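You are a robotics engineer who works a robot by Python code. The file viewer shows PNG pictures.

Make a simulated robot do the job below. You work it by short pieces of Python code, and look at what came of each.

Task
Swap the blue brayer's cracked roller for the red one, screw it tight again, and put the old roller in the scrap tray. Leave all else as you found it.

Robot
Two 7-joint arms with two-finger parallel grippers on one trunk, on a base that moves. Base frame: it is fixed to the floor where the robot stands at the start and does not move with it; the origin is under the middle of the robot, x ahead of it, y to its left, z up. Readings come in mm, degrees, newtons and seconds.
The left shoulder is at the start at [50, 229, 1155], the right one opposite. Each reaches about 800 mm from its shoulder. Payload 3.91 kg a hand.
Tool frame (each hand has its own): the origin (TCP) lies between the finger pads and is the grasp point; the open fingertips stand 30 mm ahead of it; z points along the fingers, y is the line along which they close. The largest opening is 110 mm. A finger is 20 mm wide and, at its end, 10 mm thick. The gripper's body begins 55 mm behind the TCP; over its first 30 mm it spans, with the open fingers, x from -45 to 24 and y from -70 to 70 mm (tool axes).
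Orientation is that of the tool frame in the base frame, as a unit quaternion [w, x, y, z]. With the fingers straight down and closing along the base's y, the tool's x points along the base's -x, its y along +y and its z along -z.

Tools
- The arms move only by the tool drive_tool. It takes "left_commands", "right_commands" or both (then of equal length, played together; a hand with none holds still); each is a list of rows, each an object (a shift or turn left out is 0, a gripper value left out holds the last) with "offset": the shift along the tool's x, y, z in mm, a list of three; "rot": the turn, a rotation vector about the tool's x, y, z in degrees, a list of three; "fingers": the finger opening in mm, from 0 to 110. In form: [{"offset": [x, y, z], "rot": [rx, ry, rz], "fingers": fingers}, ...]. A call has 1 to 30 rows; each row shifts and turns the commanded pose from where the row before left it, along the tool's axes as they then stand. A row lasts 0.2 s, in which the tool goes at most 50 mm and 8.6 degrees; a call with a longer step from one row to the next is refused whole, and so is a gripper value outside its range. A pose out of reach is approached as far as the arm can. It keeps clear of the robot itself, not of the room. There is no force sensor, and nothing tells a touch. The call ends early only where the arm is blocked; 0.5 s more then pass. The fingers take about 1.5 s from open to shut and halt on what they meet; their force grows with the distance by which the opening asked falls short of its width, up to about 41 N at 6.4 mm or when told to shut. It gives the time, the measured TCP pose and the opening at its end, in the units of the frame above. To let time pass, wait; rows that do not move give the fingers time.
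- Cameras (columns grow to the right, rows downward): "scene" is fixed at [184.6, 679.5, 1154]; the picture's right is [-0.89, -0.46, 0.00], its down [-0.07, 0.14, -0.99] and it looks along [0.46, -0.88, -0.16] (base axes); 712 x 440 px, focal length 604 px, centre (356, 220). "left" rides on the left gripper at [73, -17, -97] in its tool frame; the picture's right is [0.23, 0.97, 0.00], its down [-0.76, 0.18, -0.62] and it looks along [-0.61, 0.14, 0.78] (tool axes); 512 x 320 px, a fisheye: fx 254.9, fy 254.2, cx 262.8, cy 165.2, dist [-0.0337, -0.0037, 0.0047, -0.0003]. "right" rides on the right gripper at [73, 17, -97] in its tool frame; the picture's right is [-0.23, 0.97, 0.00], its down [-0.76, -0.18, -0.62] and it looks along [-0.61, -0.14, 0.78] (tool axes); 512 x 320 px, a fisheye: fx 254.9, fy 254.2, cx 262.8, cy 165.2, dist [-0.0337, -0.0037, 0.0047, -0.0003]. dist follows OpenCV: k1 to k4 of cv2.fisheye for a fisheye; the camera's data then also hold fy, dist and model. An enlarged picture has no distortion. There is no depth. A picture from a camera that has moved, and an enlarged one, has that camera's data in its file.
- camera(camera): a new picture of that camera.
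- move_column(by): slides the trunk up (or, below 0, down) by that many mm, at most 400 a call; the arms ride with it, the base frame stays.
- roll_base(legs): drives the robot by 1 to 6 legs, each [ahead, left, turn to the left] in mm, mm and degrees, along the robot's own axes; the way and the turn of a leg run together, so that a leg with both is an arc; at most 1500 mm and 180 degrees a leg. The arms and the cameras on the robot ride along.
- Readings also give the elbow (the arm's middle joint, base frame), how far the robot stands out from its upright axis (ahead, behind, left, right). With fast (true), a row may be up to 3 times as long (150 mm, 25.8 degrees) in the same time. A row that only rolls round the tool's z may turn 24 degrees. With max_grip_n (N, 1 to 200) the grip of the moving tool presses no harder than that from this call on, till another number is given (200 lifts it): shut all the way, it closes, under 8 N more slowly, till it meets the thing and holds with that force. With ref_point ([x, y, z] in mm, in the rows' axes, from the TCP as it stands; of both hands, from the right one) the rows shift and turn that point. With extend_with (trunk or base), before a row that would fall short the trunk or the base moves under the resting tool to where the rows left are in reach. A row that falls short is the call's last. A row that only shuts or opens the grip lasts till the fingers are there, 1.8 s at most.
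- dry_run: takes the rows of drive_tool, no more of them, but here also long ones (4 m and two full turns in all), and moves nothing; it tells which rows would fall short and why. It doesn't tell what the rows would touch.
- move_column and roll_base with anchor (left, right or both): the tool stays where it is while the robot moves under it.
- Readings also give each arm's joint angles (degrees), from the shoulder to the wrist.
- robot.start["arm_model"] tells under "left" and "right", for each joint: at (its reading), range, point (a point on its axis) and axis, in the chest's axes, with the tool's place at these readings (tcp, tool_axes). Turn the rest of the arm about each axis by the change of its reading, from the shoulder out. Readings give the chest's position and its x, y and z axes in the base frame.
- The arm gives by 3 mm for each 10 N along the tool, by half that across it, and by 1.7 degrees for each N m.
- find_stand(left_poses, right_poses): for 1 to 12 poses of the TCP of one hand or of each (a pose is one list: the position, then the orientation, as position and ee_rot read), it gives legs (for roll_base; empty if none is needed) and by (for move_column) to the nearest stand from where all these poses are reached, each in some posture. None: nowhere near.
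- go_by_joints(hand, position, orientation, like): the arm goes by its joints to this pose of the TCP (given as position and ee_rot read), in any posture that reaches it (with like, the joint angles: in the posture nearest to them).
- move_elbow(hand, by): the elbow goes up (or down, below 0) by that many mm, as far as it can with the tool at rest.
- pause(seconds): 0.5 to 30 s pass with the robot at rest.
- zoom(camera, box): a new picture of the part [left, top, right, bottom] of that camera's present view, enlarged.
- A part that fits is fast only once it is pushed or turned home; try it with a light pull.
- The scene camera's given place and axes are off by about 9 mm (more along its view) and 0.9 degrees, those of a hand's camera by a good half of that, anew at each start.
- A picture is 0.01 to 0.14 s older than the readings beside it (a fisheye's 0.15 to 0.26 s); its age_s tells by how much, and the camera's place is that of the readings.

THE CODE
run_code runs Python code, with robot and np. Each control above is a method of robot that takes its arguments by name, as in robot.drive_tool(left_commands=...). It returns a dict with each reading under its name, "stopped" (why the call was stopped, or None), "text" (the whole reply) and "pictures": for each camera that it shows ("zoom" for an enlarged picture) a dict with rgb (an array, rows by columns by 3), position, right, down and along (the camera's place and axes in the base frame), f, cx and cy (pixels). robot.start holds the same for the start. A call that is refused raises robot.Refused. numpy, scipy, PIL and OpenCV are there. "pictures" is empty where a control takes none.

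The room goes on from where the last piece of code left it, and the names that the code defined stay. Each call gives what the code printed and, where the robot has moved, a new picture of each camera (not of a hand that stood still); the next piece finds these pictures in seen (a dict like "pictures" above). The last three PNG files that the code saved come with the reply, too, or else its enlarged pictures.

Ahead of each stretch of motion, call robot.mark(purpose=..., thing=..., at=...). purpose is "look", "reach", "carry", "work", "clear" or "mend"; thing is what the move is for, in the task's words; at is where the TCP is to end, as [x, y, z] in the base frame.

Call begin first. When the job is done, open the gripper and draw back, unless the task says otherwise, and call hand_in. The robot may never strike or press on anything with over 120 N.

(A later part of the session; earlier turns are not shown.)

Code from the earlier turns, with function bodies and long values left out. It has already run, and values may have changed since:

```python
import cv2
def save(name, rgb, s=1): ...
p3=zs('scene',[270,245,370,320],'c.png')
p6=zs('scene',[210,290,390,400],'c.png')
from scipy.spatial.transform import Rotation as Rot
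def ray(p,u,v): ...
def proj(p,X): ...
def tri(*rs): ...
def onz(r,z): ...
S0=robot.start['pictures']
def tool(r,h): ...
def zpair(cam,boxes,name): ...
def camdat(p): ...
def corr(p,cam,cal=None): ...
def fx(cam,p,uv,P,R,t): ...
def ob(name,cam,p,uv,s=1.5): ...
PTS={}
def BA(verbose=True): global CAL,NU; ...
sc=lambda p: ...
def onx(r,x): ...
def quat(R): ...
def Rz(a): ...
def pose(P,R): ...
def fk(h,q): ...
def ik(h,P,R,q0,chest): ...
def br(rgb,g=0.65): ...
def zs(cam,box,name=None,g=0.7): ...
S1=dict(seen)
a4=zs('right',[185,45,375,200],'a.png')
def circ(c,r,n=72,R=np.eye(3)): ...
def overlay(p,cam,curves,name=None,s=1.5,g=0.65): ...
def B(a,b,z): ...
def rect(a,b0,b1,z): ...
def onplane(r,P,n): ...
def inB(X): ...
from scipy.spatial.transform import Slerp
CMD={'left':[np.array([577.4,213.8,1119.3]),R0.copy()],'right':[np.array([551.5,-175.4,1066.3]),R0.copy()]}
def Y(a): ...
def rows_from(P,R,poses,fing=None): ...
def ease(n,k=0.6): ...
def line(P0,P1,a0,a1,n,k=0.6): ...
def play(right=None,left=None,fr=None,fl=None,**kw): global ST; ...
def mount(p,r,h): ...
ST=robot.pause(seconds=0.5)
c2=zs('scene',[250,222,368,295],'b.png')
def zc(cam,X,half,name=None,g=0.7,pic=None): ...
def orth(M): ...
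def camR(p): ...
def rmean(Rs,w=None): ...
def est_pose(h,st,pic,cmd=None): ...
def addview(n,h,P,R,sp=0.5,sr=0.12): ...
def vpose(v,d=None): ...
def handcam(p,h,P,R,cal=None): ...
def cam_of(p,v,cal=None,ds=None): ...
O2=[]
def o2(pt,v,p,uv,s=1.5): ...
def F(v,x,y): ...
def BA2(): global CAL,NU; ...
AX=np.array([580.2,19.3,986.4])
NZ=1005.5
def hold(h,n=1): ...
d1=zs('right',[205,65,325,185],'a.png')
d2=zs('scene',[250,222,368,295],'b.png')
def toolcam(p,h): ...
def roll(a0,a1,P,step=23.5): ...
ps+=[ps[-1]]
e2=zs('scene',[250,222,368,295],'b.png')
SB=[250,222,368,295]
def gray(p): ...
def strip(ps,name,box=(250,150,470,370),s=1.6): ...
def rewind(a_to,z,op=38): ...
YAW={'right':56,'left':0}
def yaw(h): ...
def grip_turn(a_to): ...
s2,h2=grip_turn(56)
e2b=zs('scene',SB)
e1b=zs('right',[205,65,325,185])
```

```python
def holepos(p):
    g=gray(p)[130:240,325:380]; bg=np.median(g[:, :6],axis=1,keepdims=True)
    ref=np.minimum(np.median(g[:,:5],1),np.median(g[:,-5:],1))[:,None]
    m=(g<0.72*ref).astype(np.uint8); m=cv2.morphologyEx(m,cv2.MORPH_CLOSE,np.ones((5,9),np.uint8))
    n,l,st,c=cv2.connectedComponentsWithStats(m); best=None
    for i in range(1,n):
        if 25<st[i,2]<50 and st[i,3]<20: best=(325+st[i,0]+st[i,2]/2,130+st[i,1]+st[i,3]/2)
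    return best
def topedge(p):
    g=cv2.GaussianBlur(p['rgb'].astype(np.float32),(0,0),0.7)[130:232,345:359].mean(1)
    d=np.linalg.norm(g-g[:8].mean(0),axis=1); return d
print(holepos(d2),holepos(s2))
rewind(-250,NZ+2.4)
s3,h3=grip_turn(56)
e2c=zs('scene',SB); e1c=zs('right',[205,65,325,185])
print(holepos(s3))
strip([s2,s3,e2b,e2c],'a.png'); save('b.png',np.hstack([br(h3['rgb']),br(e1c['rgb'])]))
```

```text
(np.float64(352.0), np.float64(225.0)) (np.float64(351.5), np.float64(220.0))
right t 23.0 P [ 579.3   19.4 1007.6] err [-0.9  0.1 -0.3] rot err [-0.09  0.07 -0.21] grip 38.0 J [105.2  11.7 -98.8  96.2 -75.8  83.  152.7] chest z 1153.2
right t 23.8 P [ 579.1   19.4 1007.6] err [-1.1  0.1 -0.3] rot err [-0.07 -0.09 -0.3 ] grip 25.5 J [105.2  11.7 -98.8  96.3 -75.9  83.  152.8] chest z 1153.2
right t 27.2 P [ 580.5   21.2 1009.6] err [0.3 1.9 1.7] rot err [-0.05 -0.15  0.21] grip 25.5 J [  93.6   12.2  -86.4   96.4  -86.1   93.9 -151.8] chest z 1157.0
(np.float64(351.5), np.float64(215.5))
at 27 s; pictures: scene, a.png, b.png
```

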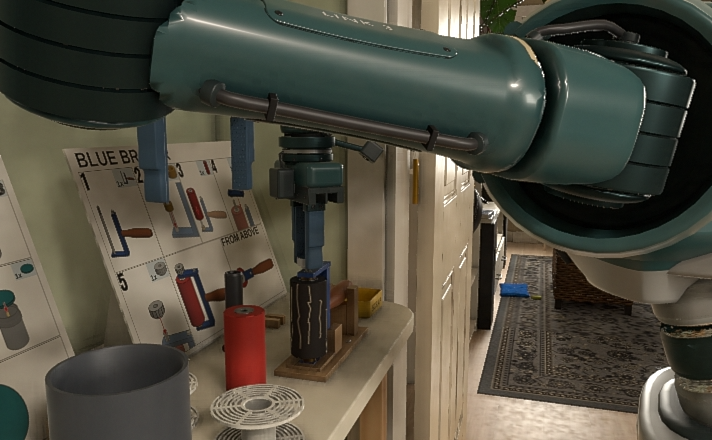

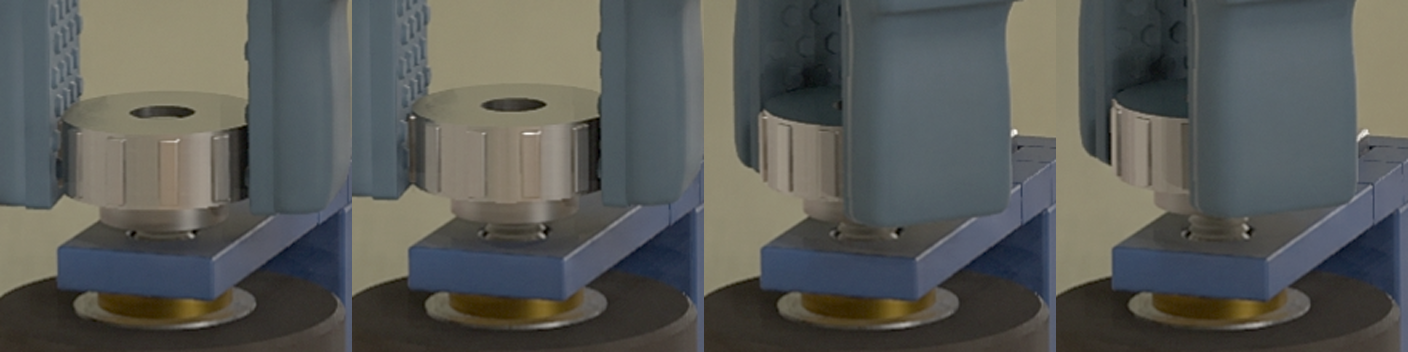

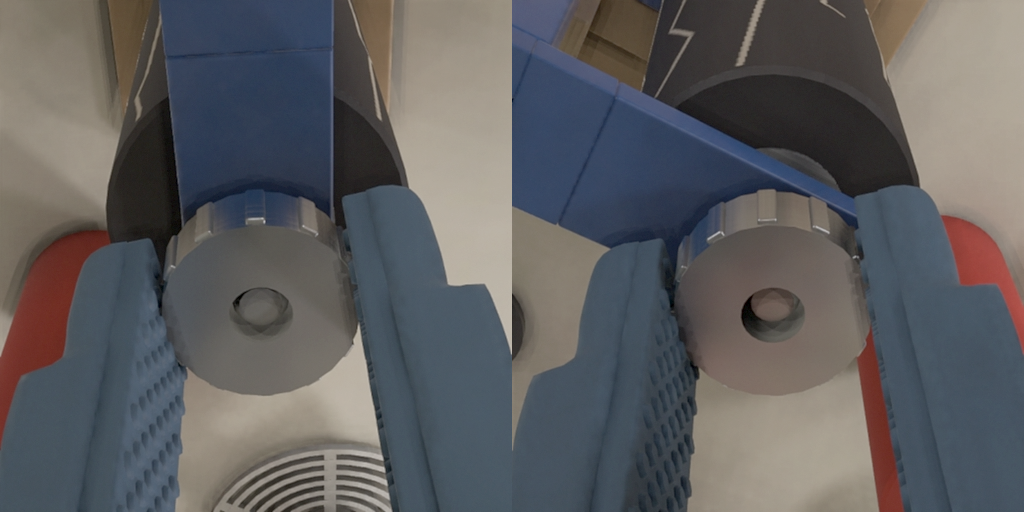

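```python
def rimy(p):
    g=cv2.GaussianBlur(gray(p),(0,0),0.6)[130:260,312:328].mean(1); d=np.gradient(g)
    i=int(np.argmax(d[20:]))+20; w=np.clip(d[i-2:i+3],0,None); return 130+float((w*np.arange(i-2,i+3)).sum()/w.sum())
ENDS=[e2,e2b,e2c]; GR=[d2,s2,s3]
print([rimy(p) for p in ENDS])
for k in range(3,6):
    rewind(-250,NZ+0.15+1.0625*k)
    s,h=grip_turn(56); e=zs('scene',SB); ENDS.append(e); GR.append(s)
    r=rimy(ENDS[-2])-rimy(e); print('stroke',k+1,'hole',holepos(s),'rim',rimy(e),'rise px',r)
    if not 3.6<r<6.2: break
strip(ENDS[-4:],'a.png'); strip(GR[-4:],'b.png'); eh=zs('right',[205,65,325,185],'c.png')
```

```text
[231.97744578423843, 227.3854235617794, 222.65741364776613]
right t 31.1 P [ 580.4   21.1 1009.5] err [0.2  1.8  0.66] rot err [-0.07 -0.09 -0.05] grip 37.5 J [105.1  11.7 -99.3  96.5 -76.   82.4 152.7] chest z 1157.2
right t 31.6 P [ 580.4   21.4 1009.6] err [0.2  2.1  0.76] rot err [-0.07 -0.09 -0.05] grip 25.8 J [105.1  11.7 -99.2  96.5 -76.   82.5 152.7] chest z 1157.2
right t 35.0 P [ 580.    20.6 1009.6] err [-0.2   1.3   0.76] rot err [0.   0.   0.21] grip 25.8 J [  93.5   12.3  -86.1   96.4  -86.2   94.1 -151.9] chest z 1157.4
stroke 4 hole (np.float64(350.5), np.float64(210.5)) rim 216.56763157591854 rise px 6.089782071847594
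right t 38.8 P [ 579.7   22.2 1010.2] err [-0.5  2.9  0.3] rot err [ 0.25 -0.04 -0.21] grip 37.7 J [105.2  11.8 -99.2  96.4 -75.8  82.4 152.7] chest z 1156.6
right t 39.5 P [ 579.7   22.2 1010.2] err [-0.5  2.9  0.3] rot err [ 0.25 -0.04 -0.37] grip 25.1 J [105.2  11.8 -99.2  96.4 -75.8  82.4 152.8] chest z 1156.6
right t 42.9 P [ 579.7   19.5 1010. ] err [-0.5  0.2  0.1] rot err [0.15 0.21 0.21] grip 25.1 J [  93.3   12.3  -85.9   96.2  -86.    94.3 -151.9] chest z 1157.2
stroke 5 hole (np.float64(348.0), np.float64(206.0)) rim 212.92801852350144 rise px 3.639613052417104
right t 46.8 P [ 580.8   21.  1011. ] err [0.6  1.7  0.04] rot err [ 0.03 -0.16  0.04] grip 38.3 J [104.9  11.8 -98.6  96.5 -76.2  83.1 152.7] chest z 1156.9
right t 47.3 P [ 580.8   21.  1010.8] err [ 0.6   1.7  -0.16] rot err [0.   0.   0.04] grip 24.0 J [104.9  11.8 -98.6  96.5 -76.2  83.1 152.7] chest z 1156.9
right t 50.7 P [ 581.1   20.9 1010.8] err [ 0.9   1.6  -0.16] rot err [0.15 0.21 0.21] grip 24.2 J [  94.    12.3  -86.2   96.2  -85.5   94.2 -152. ] chest z 1153.6
stroke 6 hole (np.float64(351.5), np.float64(202.0)) rim 213.36380771852276 rise px -0.4357891950213286
at 51 s; pictures: scene, a.png, b.png, c.png
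```

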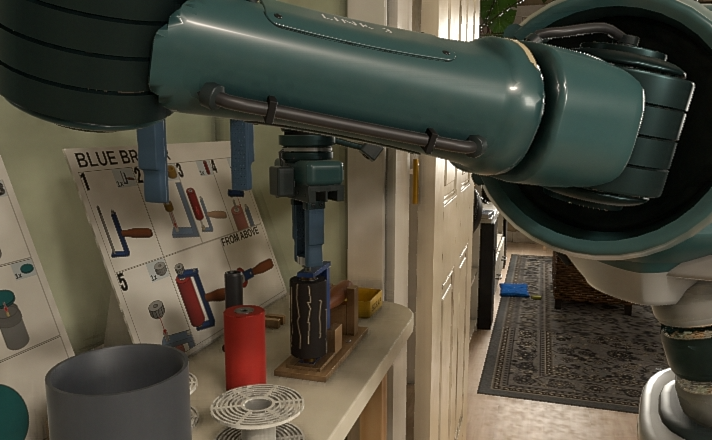

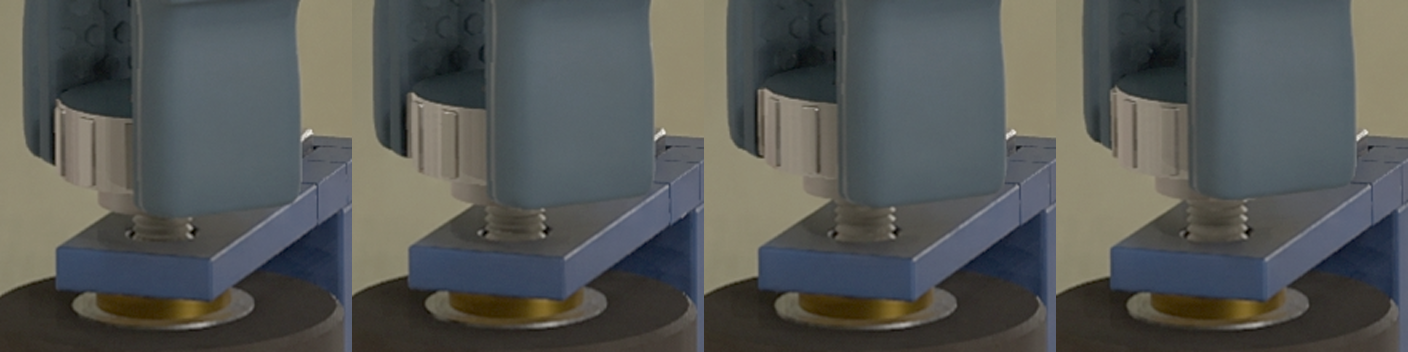

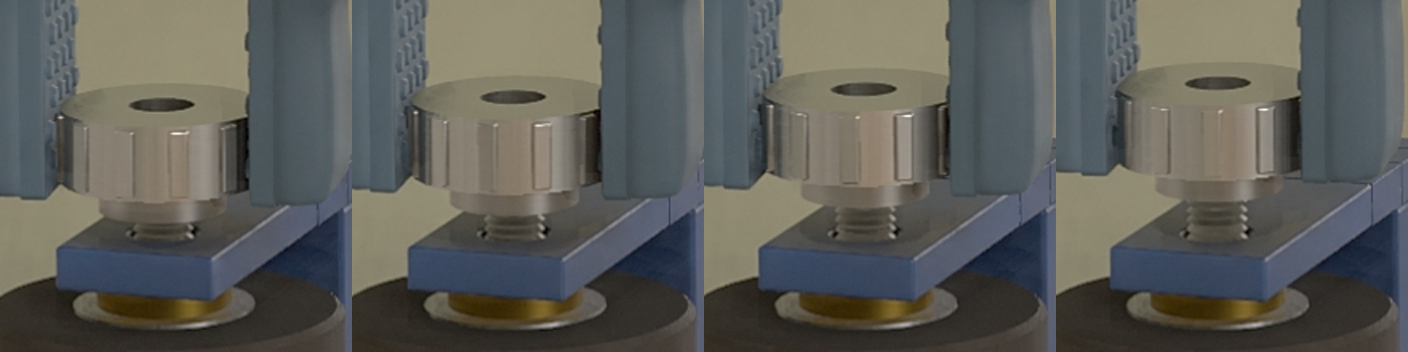

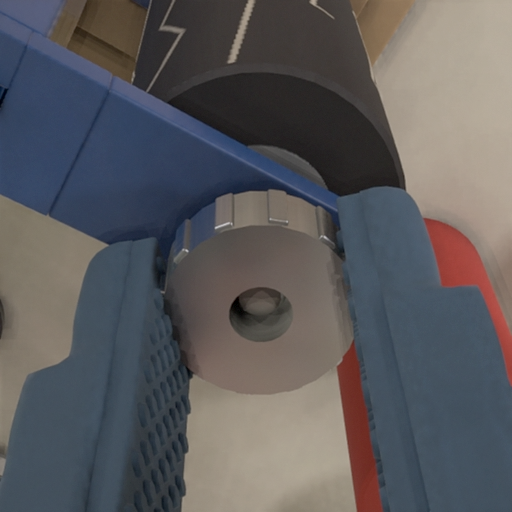

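```python
robot.mark(purpose='carry',thing='knurled nut, to its post',at=[712,5,981])
P=CMD['right'][0].copy(); NUT_TOP_CMD=P.copy(); print(P)
ps=[(P+[0,0,dz],Y(56)) for dz in (2,6,13,20,24,24)]
play(right=ps)
f1=zs('right',[205,45,325,165],'a.png'); f2=zs('scene',SB,'b.png'); f3=zs('right',[120,90,230,220],'c.png'); STf=ST; CMDf=[c.copy() for c in CMD['right']]
```

```text
[ 580.2    19.3  1010.96]
right t 52.1 P [ 580.    19.7 1034.9] err [-0.2   0.4  -0.06] rot err [0.   0.   0.05] grip 24.2 J [  96.1   12.   -84.3   95.3  -83.3   96.4 -152. ] chest z 1153.6
at 52 s; pictures: scene, right, a.png, b.png, c.png
```

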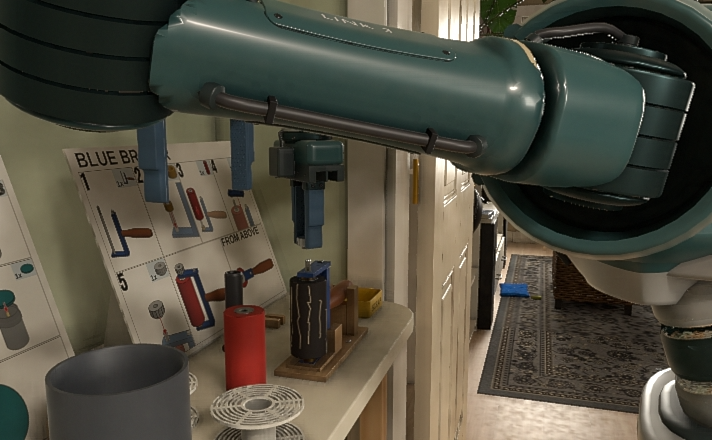

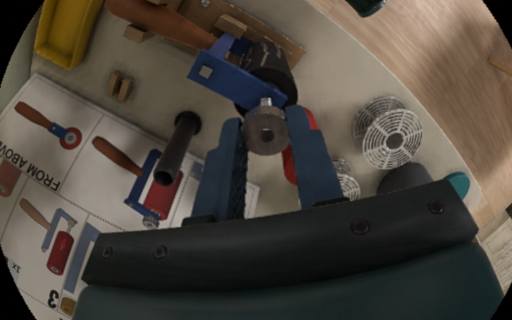

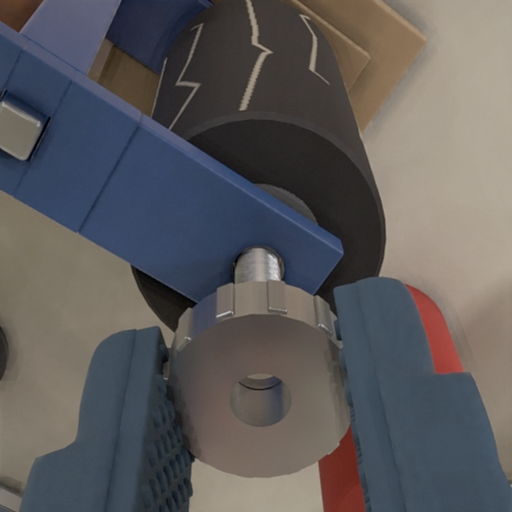

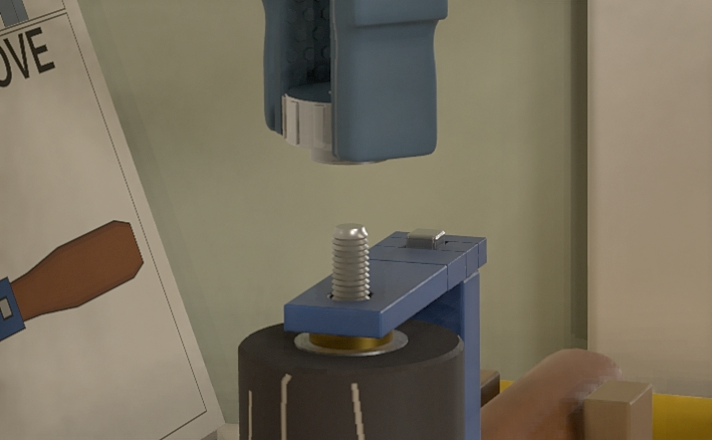

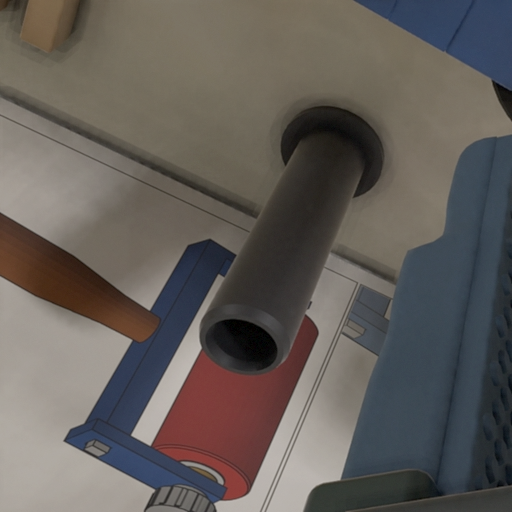

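```python
addview('R3','right',*est_pose('right',STf,f3,[CMDf[0]+[0,0.8,0],CMDf[1]]))
o2('post','R3',f3,(241,345),2); o2('peg','R3',f1,(16,130),4)
BA2()
PO=PTS['post'].copy()
P=CMD['right'][0].copy(); T=np.array([PO[0],PO[1]-0.6,1003.])
ps=[]
for s in ease(9,0.7):
    p=P+(T-P)*s; p[2]=P[2]+(T[2]-P[2])*s**2.5; ps.append((p,Y(56+(-80-56)*s)))
ps+=[ps[-1]]*2
play(right=ps,fast=True); YAW['right']=-80
g1=zs('right',[205,55,325,175],'a.png'); g2=zs('scene',[175,225,293,298],'b.png'); g3=zc('left',PO+[0,0,10],43,'c.png'); STg=ST
```

```text
L0 [ 404.61  213.75 1118.35] [-0.09 -0.11  0.    0.04 -0.06 -0.01]
R0 [ 378.36 -174.24 1065.83] [-0.06 -0.15  0.42  0.03  0.01 -0.09]
L1 [ 578.46  214.49 1119.29] [ 0.22  0.29 -0.44  0.07  0.01  0.  ]
R1 [ 551.81 -174.59 1065.57] [-0.31  0.6  -0.25  0.02 -0.02  0.08]
R2 [ 582.06   20.5  1034.9 ] [ 0.09  0.11  0.21  0.   -0.06  0.01]
R3 [ 580.27   19.85 1034.95] [-0.03 -0.25 -0.14 -0.01  0.03  0.  ]
nut [580.29  19.65 986.4 ] sd [0.39 0.39 0.54]
pc [ 572.97 -142.39  846.73] sd [0.77 0.92 1.07]
peg [588.07 -25.72 975.05] sd [0.43 0.42 0.73]
post [712.22   4.94 951.47] sd [0.76 0.56 0.8 ]
red [614.24 110.67 939.4 ] sd [0.59 0.55 0.7 ]
reel1 [527.54 204.25 881.66] sd [0.99 0.98 1.12]
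screw [571.89 -72.73 848.65] sd [0.74 0.69 0.91]
{'scene': array([ 5.98, -3.46, 13.  ,  0.4 ,  0.61,  0.04]), 'left': array([-0.46, -0.94,  2.15, -0.48, -0.19,  0.01]), 'right': array([-2.91,  1.53,  0.77,  0.1 ,  0.29,  0.2 ])} [-0.2   1.02  0.  ] cost 17.90238647571246 sd right [0.48 0.53 0.52 0.19 0.17 0.09] sd left [0.42 0.51 0.51 0.18 0.14 0.09]
right t 54.3 P [ 711.8    6.1 1003.4] err [-0.42  1.76  0.4 ] rot err [ 0.1  -0.24 -0.02] grip 24.2 J [ 94.9   5.1 -90.6  62.8 -85.7  92.  -42.2] chest z 1153.6
at 54 s; pictures: scene, right, a.png, b.png, c.png
```

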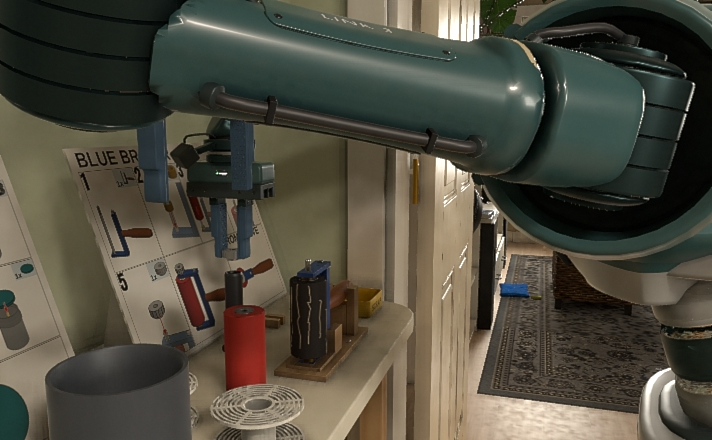

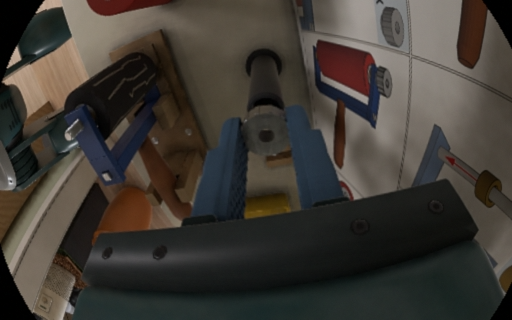

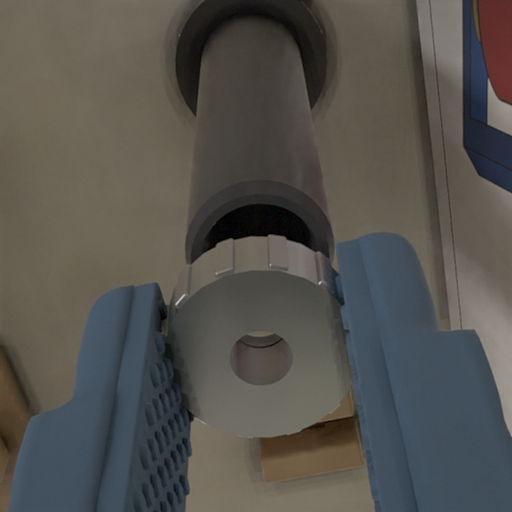

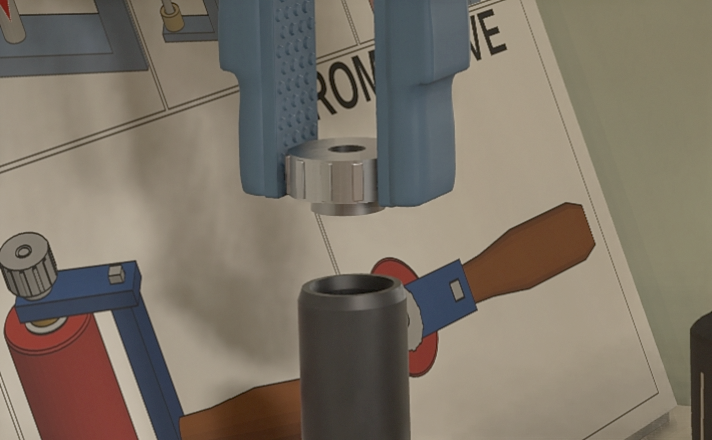

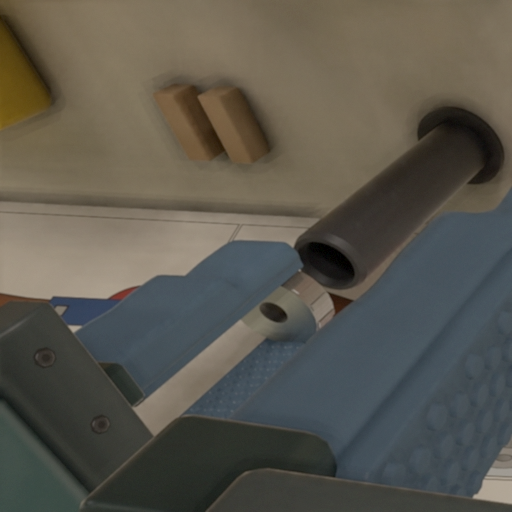

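```python
tc=toolcam(g1,'right')
print('nut top centre in tool',onz(ray(tc,260.5,358),19.3))
cv=[circ((0,0,19.3),13.6),circ((0,0,19.3),4.1),circ((0,0,52),11.5),circ((0,0,52),10),circ((0,0,54),12.75),circ((0,0,162),17.5)]
overlay(dict(tc,rgb=g1['rgb']),None,cv,'a.png',2)
P,R=est_pose('right',STg,g1,[CMD['right'][0]+[0,0.8,0],CMD['right'][1]]);print(P, PO)
overlay(g2,'scene',[circ(P+[0,0,-19.3],13.6),circ(P+[0,0,-19.3],4.1),circ(P+[0,0,-34],9),circ(P+[0,0,-52],11.5),circ(P+[0,0,-54],12.75)],'b.png',2);
```

```text
nut top centre in tool [ 0.5  -0.06 19.3 ]
[ 711.55    6.19 1003.18] [712.22   4.94 951.47]
at 54 s; pictures: a.png, b.png
```

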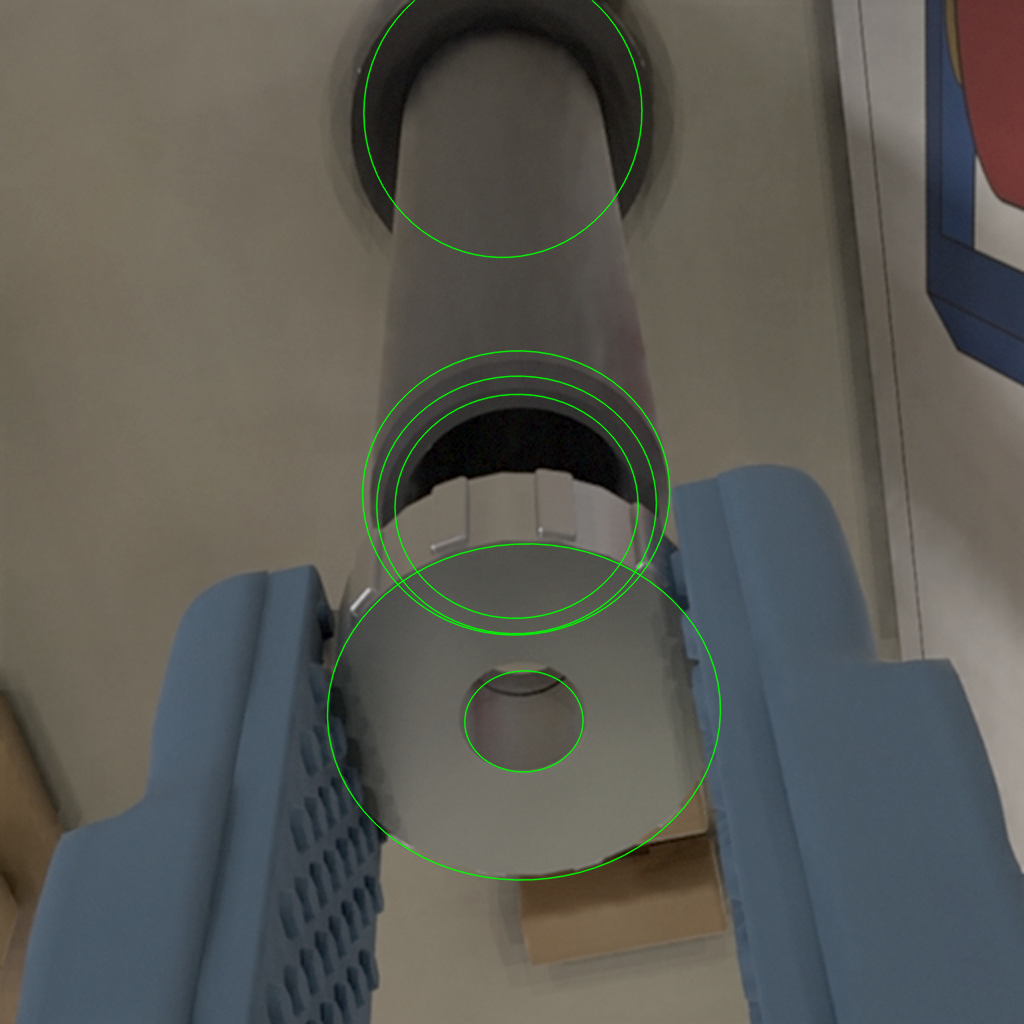

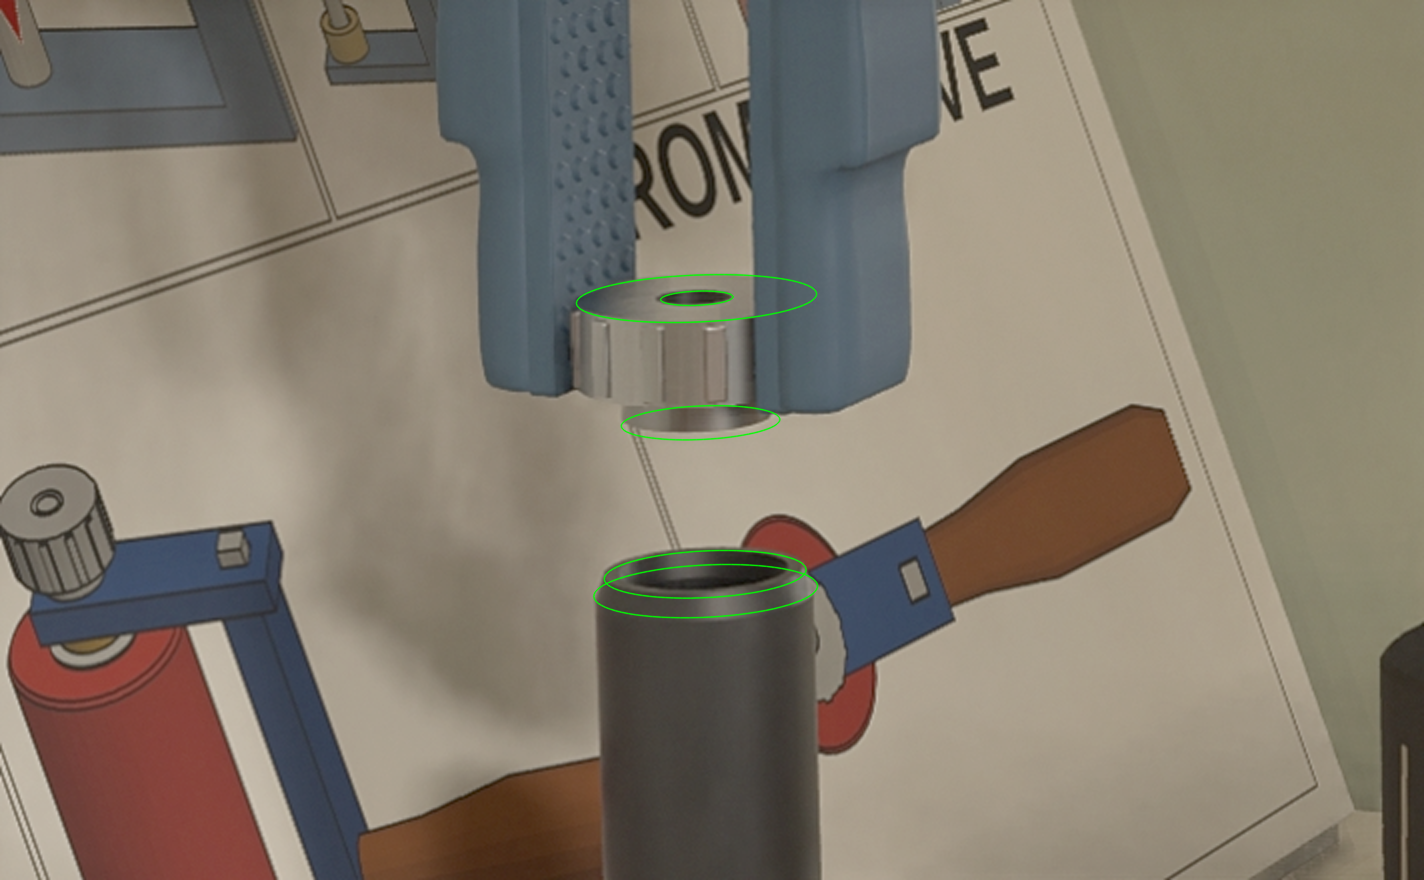

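```python
cR0=cam_of(S0['right'],'R0'); cL0=cam_of(S0['left'],'L0'); cR1=cam_of(S1['right'],'R1'); cS=sc(S0['scene'])
for uv in [(210,71),(214,77),(238,69),(243,70),(248,78)]: print('floor',uv,onz(ray(cR0,*uv),0))
for u in (213,347,384,408,420,435):
    o,d=ray(cS,u,200); print(u,[ (o+d*(y-o[1])/d[1])[:2] for y in (-320,-350,-400,-480)])
c=cam_of(a4,'R1')
for z in (866,870):
  print(z,[onz(ray(c,*uv),z) for uv in [(49,268),(186,217),(264,398),(151,432)]])
print('tray scene',tri(ray(c,49,268),ray(sc(p3),712,262)))
print('bench', onz(ray(sc(p6),457,367),840),onz(ray(sc(p6),457,345),847))
AXT=np.array([580.3,19.65,986.4]); AX=AXT.copy(); PG=PTS['peg']; ey=(AX-PG)*[1,1,0]; ey/=np.linalg.norm(ey); ex=np.array([ey[1],-ey[0],0]); print(np.degrees(np.arctan2(ex[1],ex[0])),inB(PG))
cv=[rect(11,-57,11,971.6),rect(11,-57,11,965.6),circ(B(0,0,960.6),23),circ(B(0,0,960.6),12),circ(B(0,0,986.4),3)]
overlay(c2,'scene',cv,'a.png',2)
save('b.png',br(S1['right']['rgb']),2.5)
```

```text
floor (210, 71) [ 592.03 -476.13    0.  ]
floor (214, 77) [ 627.18 -466.83    0.  ]
floor (238, 69) [ 618.71 -344.45    0.  ]
floor (243, 70) [ 629.6  -323.02    0.  ]
floor (248, 78) [ 675.11 -310.51    0.  ]
213 [array([1019.7, -320. ]), array([1045.11, -350.  ]), array([1087.46, -400.  ]), array([1155.22, -480.  ])]
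347 [array([ 703.06, -320.  ]), array([ 718.83, -350.  ]), array([ 745.11, -400.  ]), array([ 787.15, -480.  ])]
384 [array([ 627.96, -320.  ]), array([ 641.44, -350.  ]), array([ 663.9, -400. ]), array([ 699.85, -480.  ])]
408 [array([ 581.65, -320.  ]), array([ 593.72, -350.  ]), array([ 613.83, -400.  ]), array([ 646.01, -480.  ])]
420 [array([ 559.16, -320.  ]), array([ 570.55, -350.  ]), array([ 589.52, -400.  ]), array([ 619.87, -480.  ])]
435 [array([ 531.66, -320.  ]), array([ 542.2, -350. ]), array([ 559.77, -400.  ]), array([ 587.89, -480.  ])]
866 [array([ 613.76, -279.06,  866.  ]), array([ 602.19, -196.87,  866.  ]), array([ 736.51, -177.19,  866.  ]), array([ 749.06, -258.94,  866.  ])]
870 [array([ 611.96, -277.47,  870.  ]), array([ 600.55, -196.39,  870.  ]), array([ 733.06, -176.98,  870.  ]), array([ 745.43, -257.62,  870.  ])]
tray scene (array([ 613.3 , -277.88,  868.6 ]), [0.7, 0.7])
bench [540.11  48.   840.  ] [540.4  47.4 847. ]
9.712696362619011 [  0.   -46.03 975.05]
at 54 s; pictures: a.png, b.png
```

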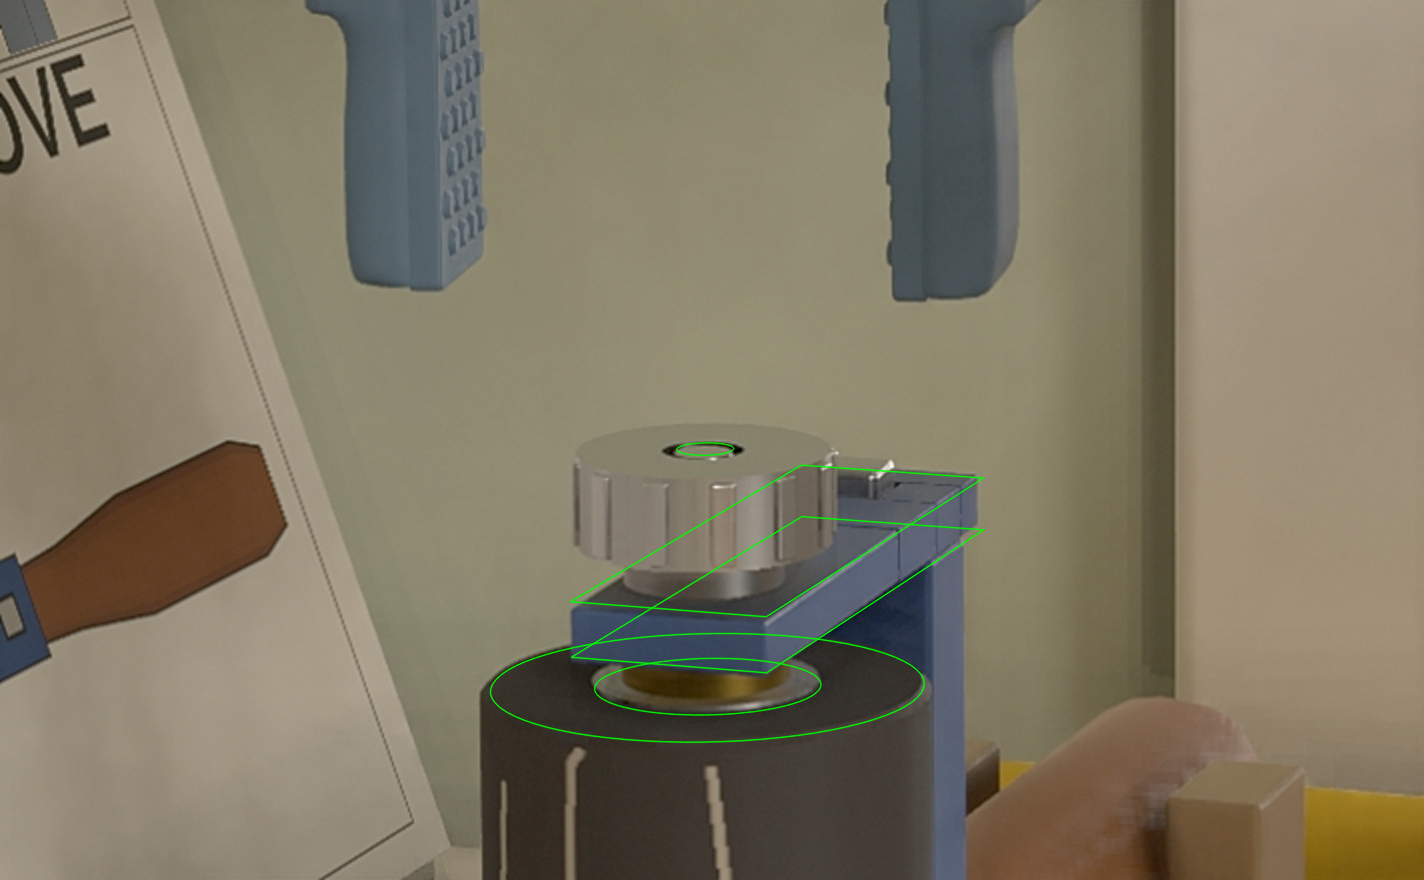

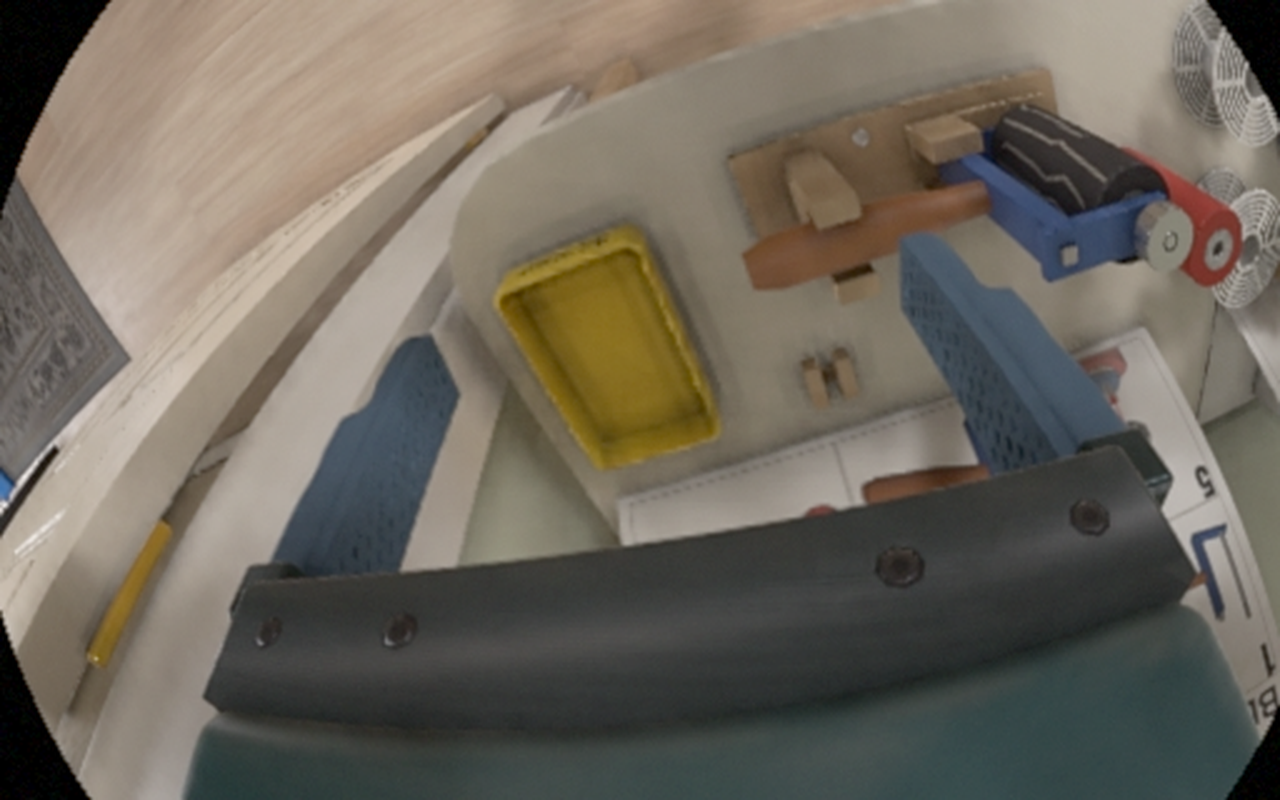

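```python
P=CMD['right'][0].copy(); T=np.array([P[0]-0.1,P[1]-0.9,980.6]); POST_CMD=T.copy()
ps=[(np.array([T[0],T[1],z]),Y(-80)) for z in (995,987,982.5,980.6,980.6)]
play(right=ps)
i0=zs('right',[205,55,325,175]); i2=zs('scene',[175,225,293,298],'b.png')
robot.mark(purpose='clear',thing='knurled nut on its post',at=[540,-190,1000])
play(right=hold('right'),fr=40)
i1=zs('right',[205,55,325,175]); i3=zs('scene',[175,225,293,298],'c.png')
save('a.png',np.hstack([br(i0['rgb']),br(i1['rgb'])]))
print(ST['left_position'])
def tiltR(yaw_,t): return Y(yaw_)@Rot.from_euler('y',t,degrees=True).as_matrix()
print(tiltR(-80.3,45)[:,2],tiltR(-80.3,45)[:,0])
```

```text
right t 55.6 P [709.9   4.3 981.4] err [-2.22  0.86  0.8 ] rot err [ 0.09 -0.07  0.07] grip 24.2 J [ 92.9   5.5 -91.6  63.3 -86.8  90.  -42.3] chest z 1153.7
right t 56.2 P [709.8   4.1 979.7] err [-2.32  0.66 -0.9 ] rot err [ 0.09 -0.07  0.07] grip 40.3 J [ 92.8   5.5 -91.6  63.3 -86.9  89.9 -42.3] chest z 1153.6
[577.8, 213.9, 1120.0]
[-0.12  0.7  -0.71] [-0.12  0.7   0.71]
at 56 s; pictures: scene, right, b.png, c.png, a.png
```

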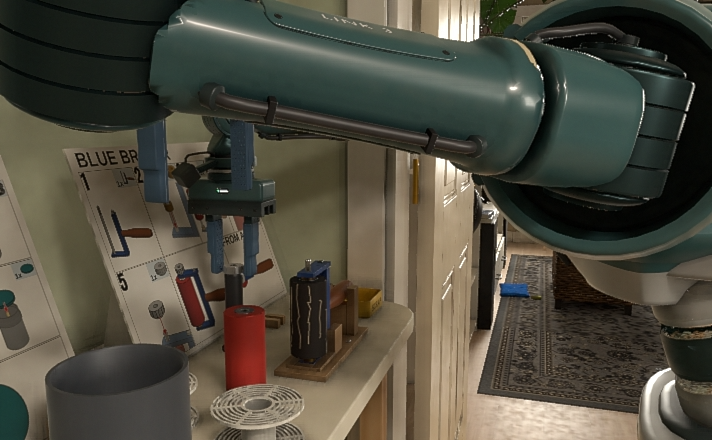

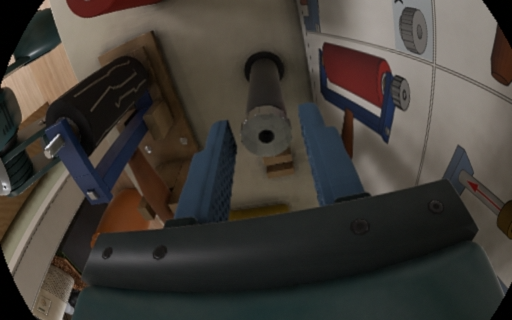

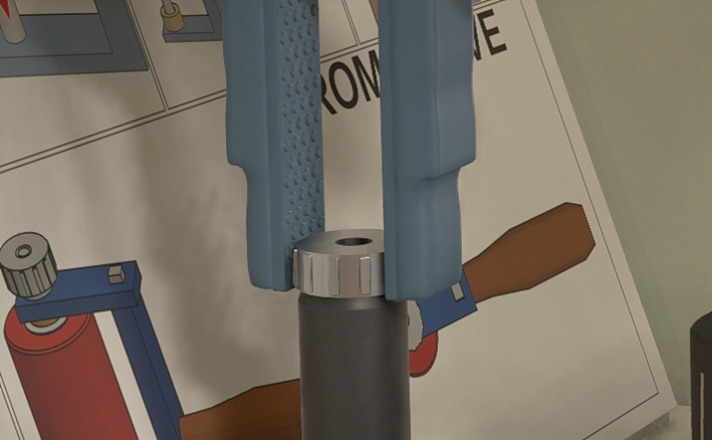

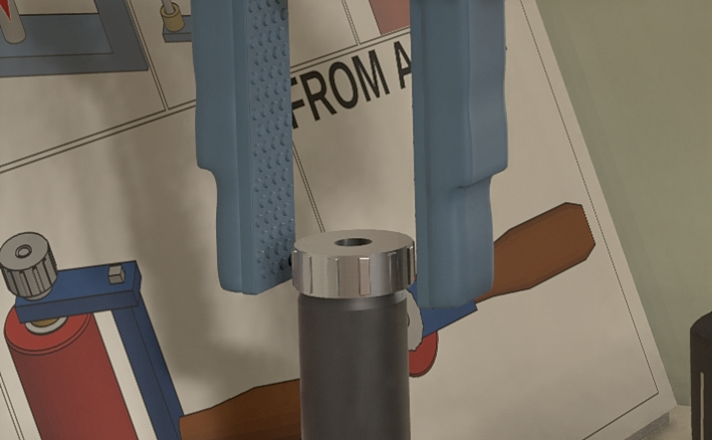

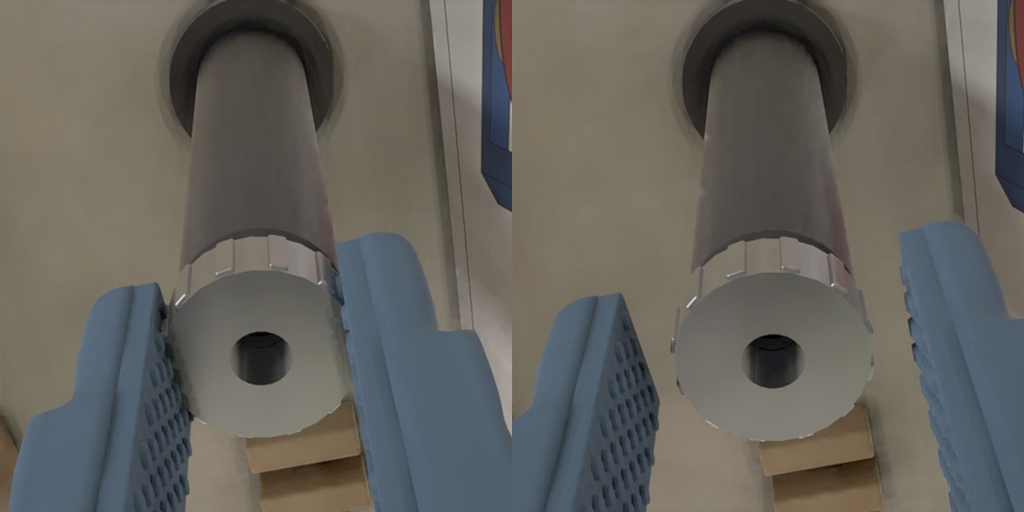

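```python
from scipy.interpolate import PchipInterpolator
def path(Ps,Rs,ts,n,k=0.7):
    """smooth path through way-points Ps (parameters ts), orientations slerped"""
    f=PchipInterpolator(ts,np.array(Ps,float)); sl=Slerp(ts,Rot.from_matrix(np.array(Rs)))
    return [(f(s),sl([min(s,1)]).as_matrix()[0]) for s in ease(n,k)]
def steps(h,ps):
    r=rows_from(*CMD[h],ps); return max(np.linalg.norm(x['offset']) for x in r),max(np.linalg.norm(x['rot']) for x in r)
YB=-80.3
P=CMD['right'][0].copy()
pr=path([P,P+[0,0,22],P+[-35,-40,38],[545,-190,1005]],[Y(-80),Y(-80),tiltR(YB,3),tiltR(YB,20)],[0,0.15,0.35,1],11)
LG=B(0,-23,0)+[-1.0,-0.7,0]; print(LG)
PL_=CMD['left'][0].copy()
pl=hold('left',3)+path([PL_,[580,90,1075],[LG[0],LG[1],1022]],[Y(0),Y(52),Y(99.7)],[0,0.5,1],15,0.5)
pl+=[pl[-1]]
print(steps('right',pr),steps('left',pl))
print(robot.dry_run(right_commands=rows_from(*CMD['right'],pr+[pr[-1]]*(len(pl)-len(pr))),left_commands=rows_from(*CMD['left'],pl))['text'])
```

```text
[583.18  -3.72   0.  ]
(np.float64(36.87707824641439), np.float64(3.20291278968965)) (np.float64(20.267666692293897), np.float64(8.566518518518505))
every row is in reach
at 56 s; pictures: scene
```

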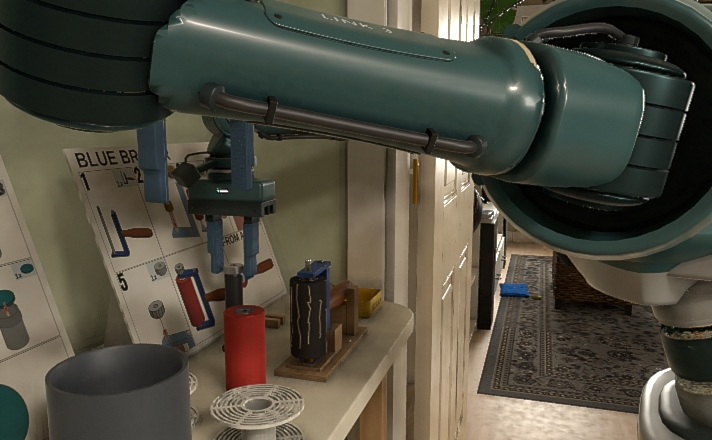

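```python
robot.mark(purpose='reach',thing='top arm of the blue brayer',at=[584,-3,993])
play(right=pr,left=pl,fr=[None]*4+[68],fl=[None]*3+[40]); YAW['left']=99.7
STj=ST; CMDj={h:[c.copy() for c in CMD[h]] for h in CMD}
j1=zs('left',[195,45,335,185],'a.png'); j2=zs('scene',SB,'b.png'); j3=zc('right',B(0,-20,975),43,'c.png')
print(ST['right_elbow'],ST['left_elbow'])
```

```text
right t 60.5 P [ 544.6 -188.  1004.7] err [-0.4  2.  -0.3] rot err [ 0.12 -0.07  0.09] grip 67.8 J [ 88.1  63.1 -82.  121.4 -74.1  80.7 -41.9] chest z 1153.3
left t 60.5 P [ 583.7   -3.9 1021.6] err [ 0.52 -0.18 -0.4 ] rot err [-0.18  0.15  0.03] grip 40.2 J [105.   14.8 -96.8  97.3 -75.9  85.3   0.8] chest z 1153.3
[381.1, -497.8, 1151.0] [519.3, 289.7, 1230.5]
at 60 s; pictures: scene, right, left, a.png, b.png, c.png
```

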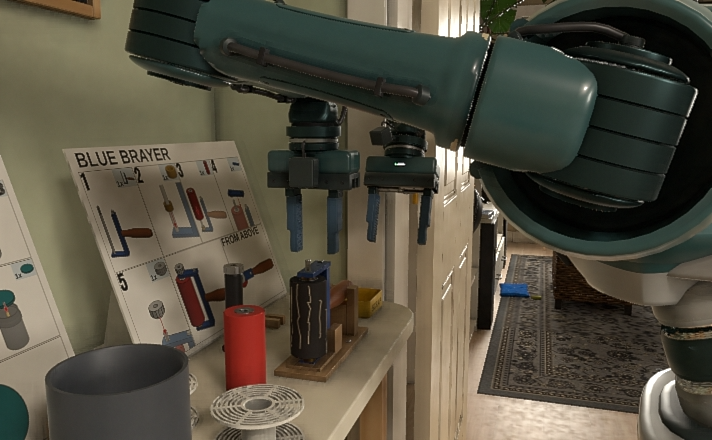

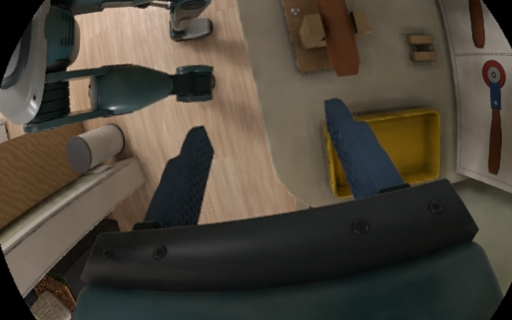

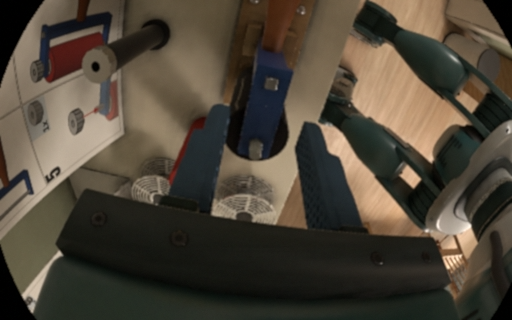

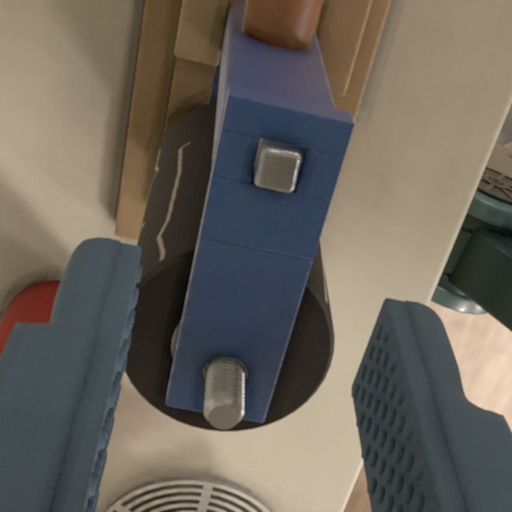

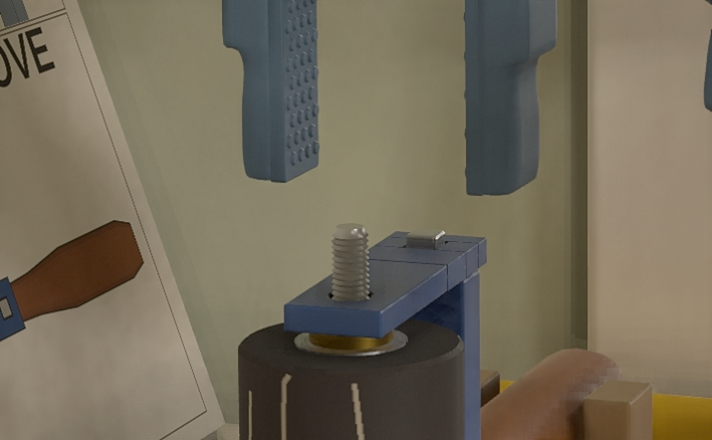

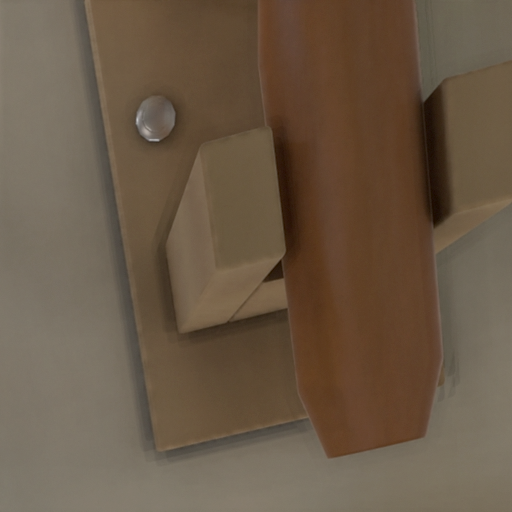

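```python
addview('L2','left',*est_pose('left',STj,j1,[CMDj['left'][0]+[0.7,0.3,0],CMDj['left'][1]]))
addview('R4','right',*est_pose('right',STj,j3,[CMDj['right'][0]+[-0.2,1.0,0],CMDj['right'][1]]))
o2('screw','R4',j3,(155,118),2)
o2('stud','scene',j2,(350.3,227),1);o2('stud','L2',j1,(223.5,415),1.5)
o2('peg','L2',j1,(276,171),2.5)
o2('post2','scene',i3,(353,241.5),1)
j4=zs('left',[55,25,141,111],'b.png')
for uv,x,y in [((141,247),1,-20.1),((386,299),1,20.1),((352,391),-1,20.1)]: o2(F('L2',x,y),'L2',j1,uv,1.5)
for uv,x,y in [((285,182),-1,-20.1),((319,165),1,-20.1),((467,194),-1,20.1)]: o2(F('L2',x,y),'scene',j2,uv,1.5)
O2=[o for o in O2 if o[0]!='post2']
BA2()
P,R=vpose('L2'); print('stud in tool',R.T@(PTS['stud']-P),'peg',R.T@(PTS['peg']-P))
tc=toolcam(j1,'left'); zt=P[2]-971.6
for uv in [(228,96),(355,122),(167,405),(264,422)]: print(onz(ray(tc,*uv),zt))
j5=zs('right',[310,95,450,215],'a.png')
```

```text
L0 [ 404.59  213.75 1118.38] [-0.11 -0.11  0.03  0.04 -0.07 -0.01]
R0 [ 378.33 -174.22 1065.86] [-0.08 -0.13  0.45  0.03  0.01 -0.09]
L1 [ 578.4   214.45 1119.28] [ 0.16  0.25 -0.45  0.06  0.02 -0.  ]
R1 [ 551.64 -174.33 1065.63] [-0.48  0.85 -0.19  0.02 -0.    0.08]
R2 [ 581.74   20.66 1035.08] [-0.23  0.27  0.39  0.02 -0.06  0.02]
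R3 [ 580.24   19.97 1034.94] [-0.06 -0.13 -0.15 -0.01  0.03  0.  ]
L2 [ 584.17   -3.92 1021.51] [ 0.46 -0.31 -0.22 -0.01 -0.   -0.02]
R4 [ 544.61 -188.22 1005.05] [ 0.07 -0.01  0.   -0.   -0.01 -0.01]
nut [579.94  19.82 986.64] sd [0.32 0.36 0.47]
pc [ 572.58 -141.98  847.22] sd [0.66 0.86 0.96]
peg [587.86 -25.35 975.42] sd [0.36 0.36 0.67]
post [711.48   5.2  951.83] sd [0.64 0.51 0.68]
red [613.72 110.82 939.82] sd [0.51 0.52 0.59]
reel1 [527.18 204.26 882.18] sd [0.95 0.95 1.03]
screw [571.44 -72.4  849.15] sd [0.52 0.54 0.76]
stud [580.03  20.42 986.16] sd [0.4  0.51 0.48]
{'scene': array([ 5.72, -3.47, 14.02,  0.41,  0.64,  0.05]), 'left': array([-0.43, -0.99,  2.28, -0.45, -0.19,  0.  ]), 'right': array([-3.17,  1.57,  1.02,  0.12,  0.39,  0.2 ])} [-0.23  0.95 -0.  ] cost 23.407574151736945 sd right [0.44 0.46 0.47 0.16 0.15 0.09] sd left [0.37 0.48 0.48 0.17 0.13 0.09]
('peg', 'L2', array([ 4.37, -2.84]), 2.5)
stud in tool [-24.75  -0.08  35.31] peg [21.66 -0.1  46.13]
[ 30.24 -11.27  49.91]
[30.95 10.82 49.91]
[-35.72 -10.64  49.91]
[-35.47  10.97  49.91]
at 60 s; pictures: b.png, a.png
```

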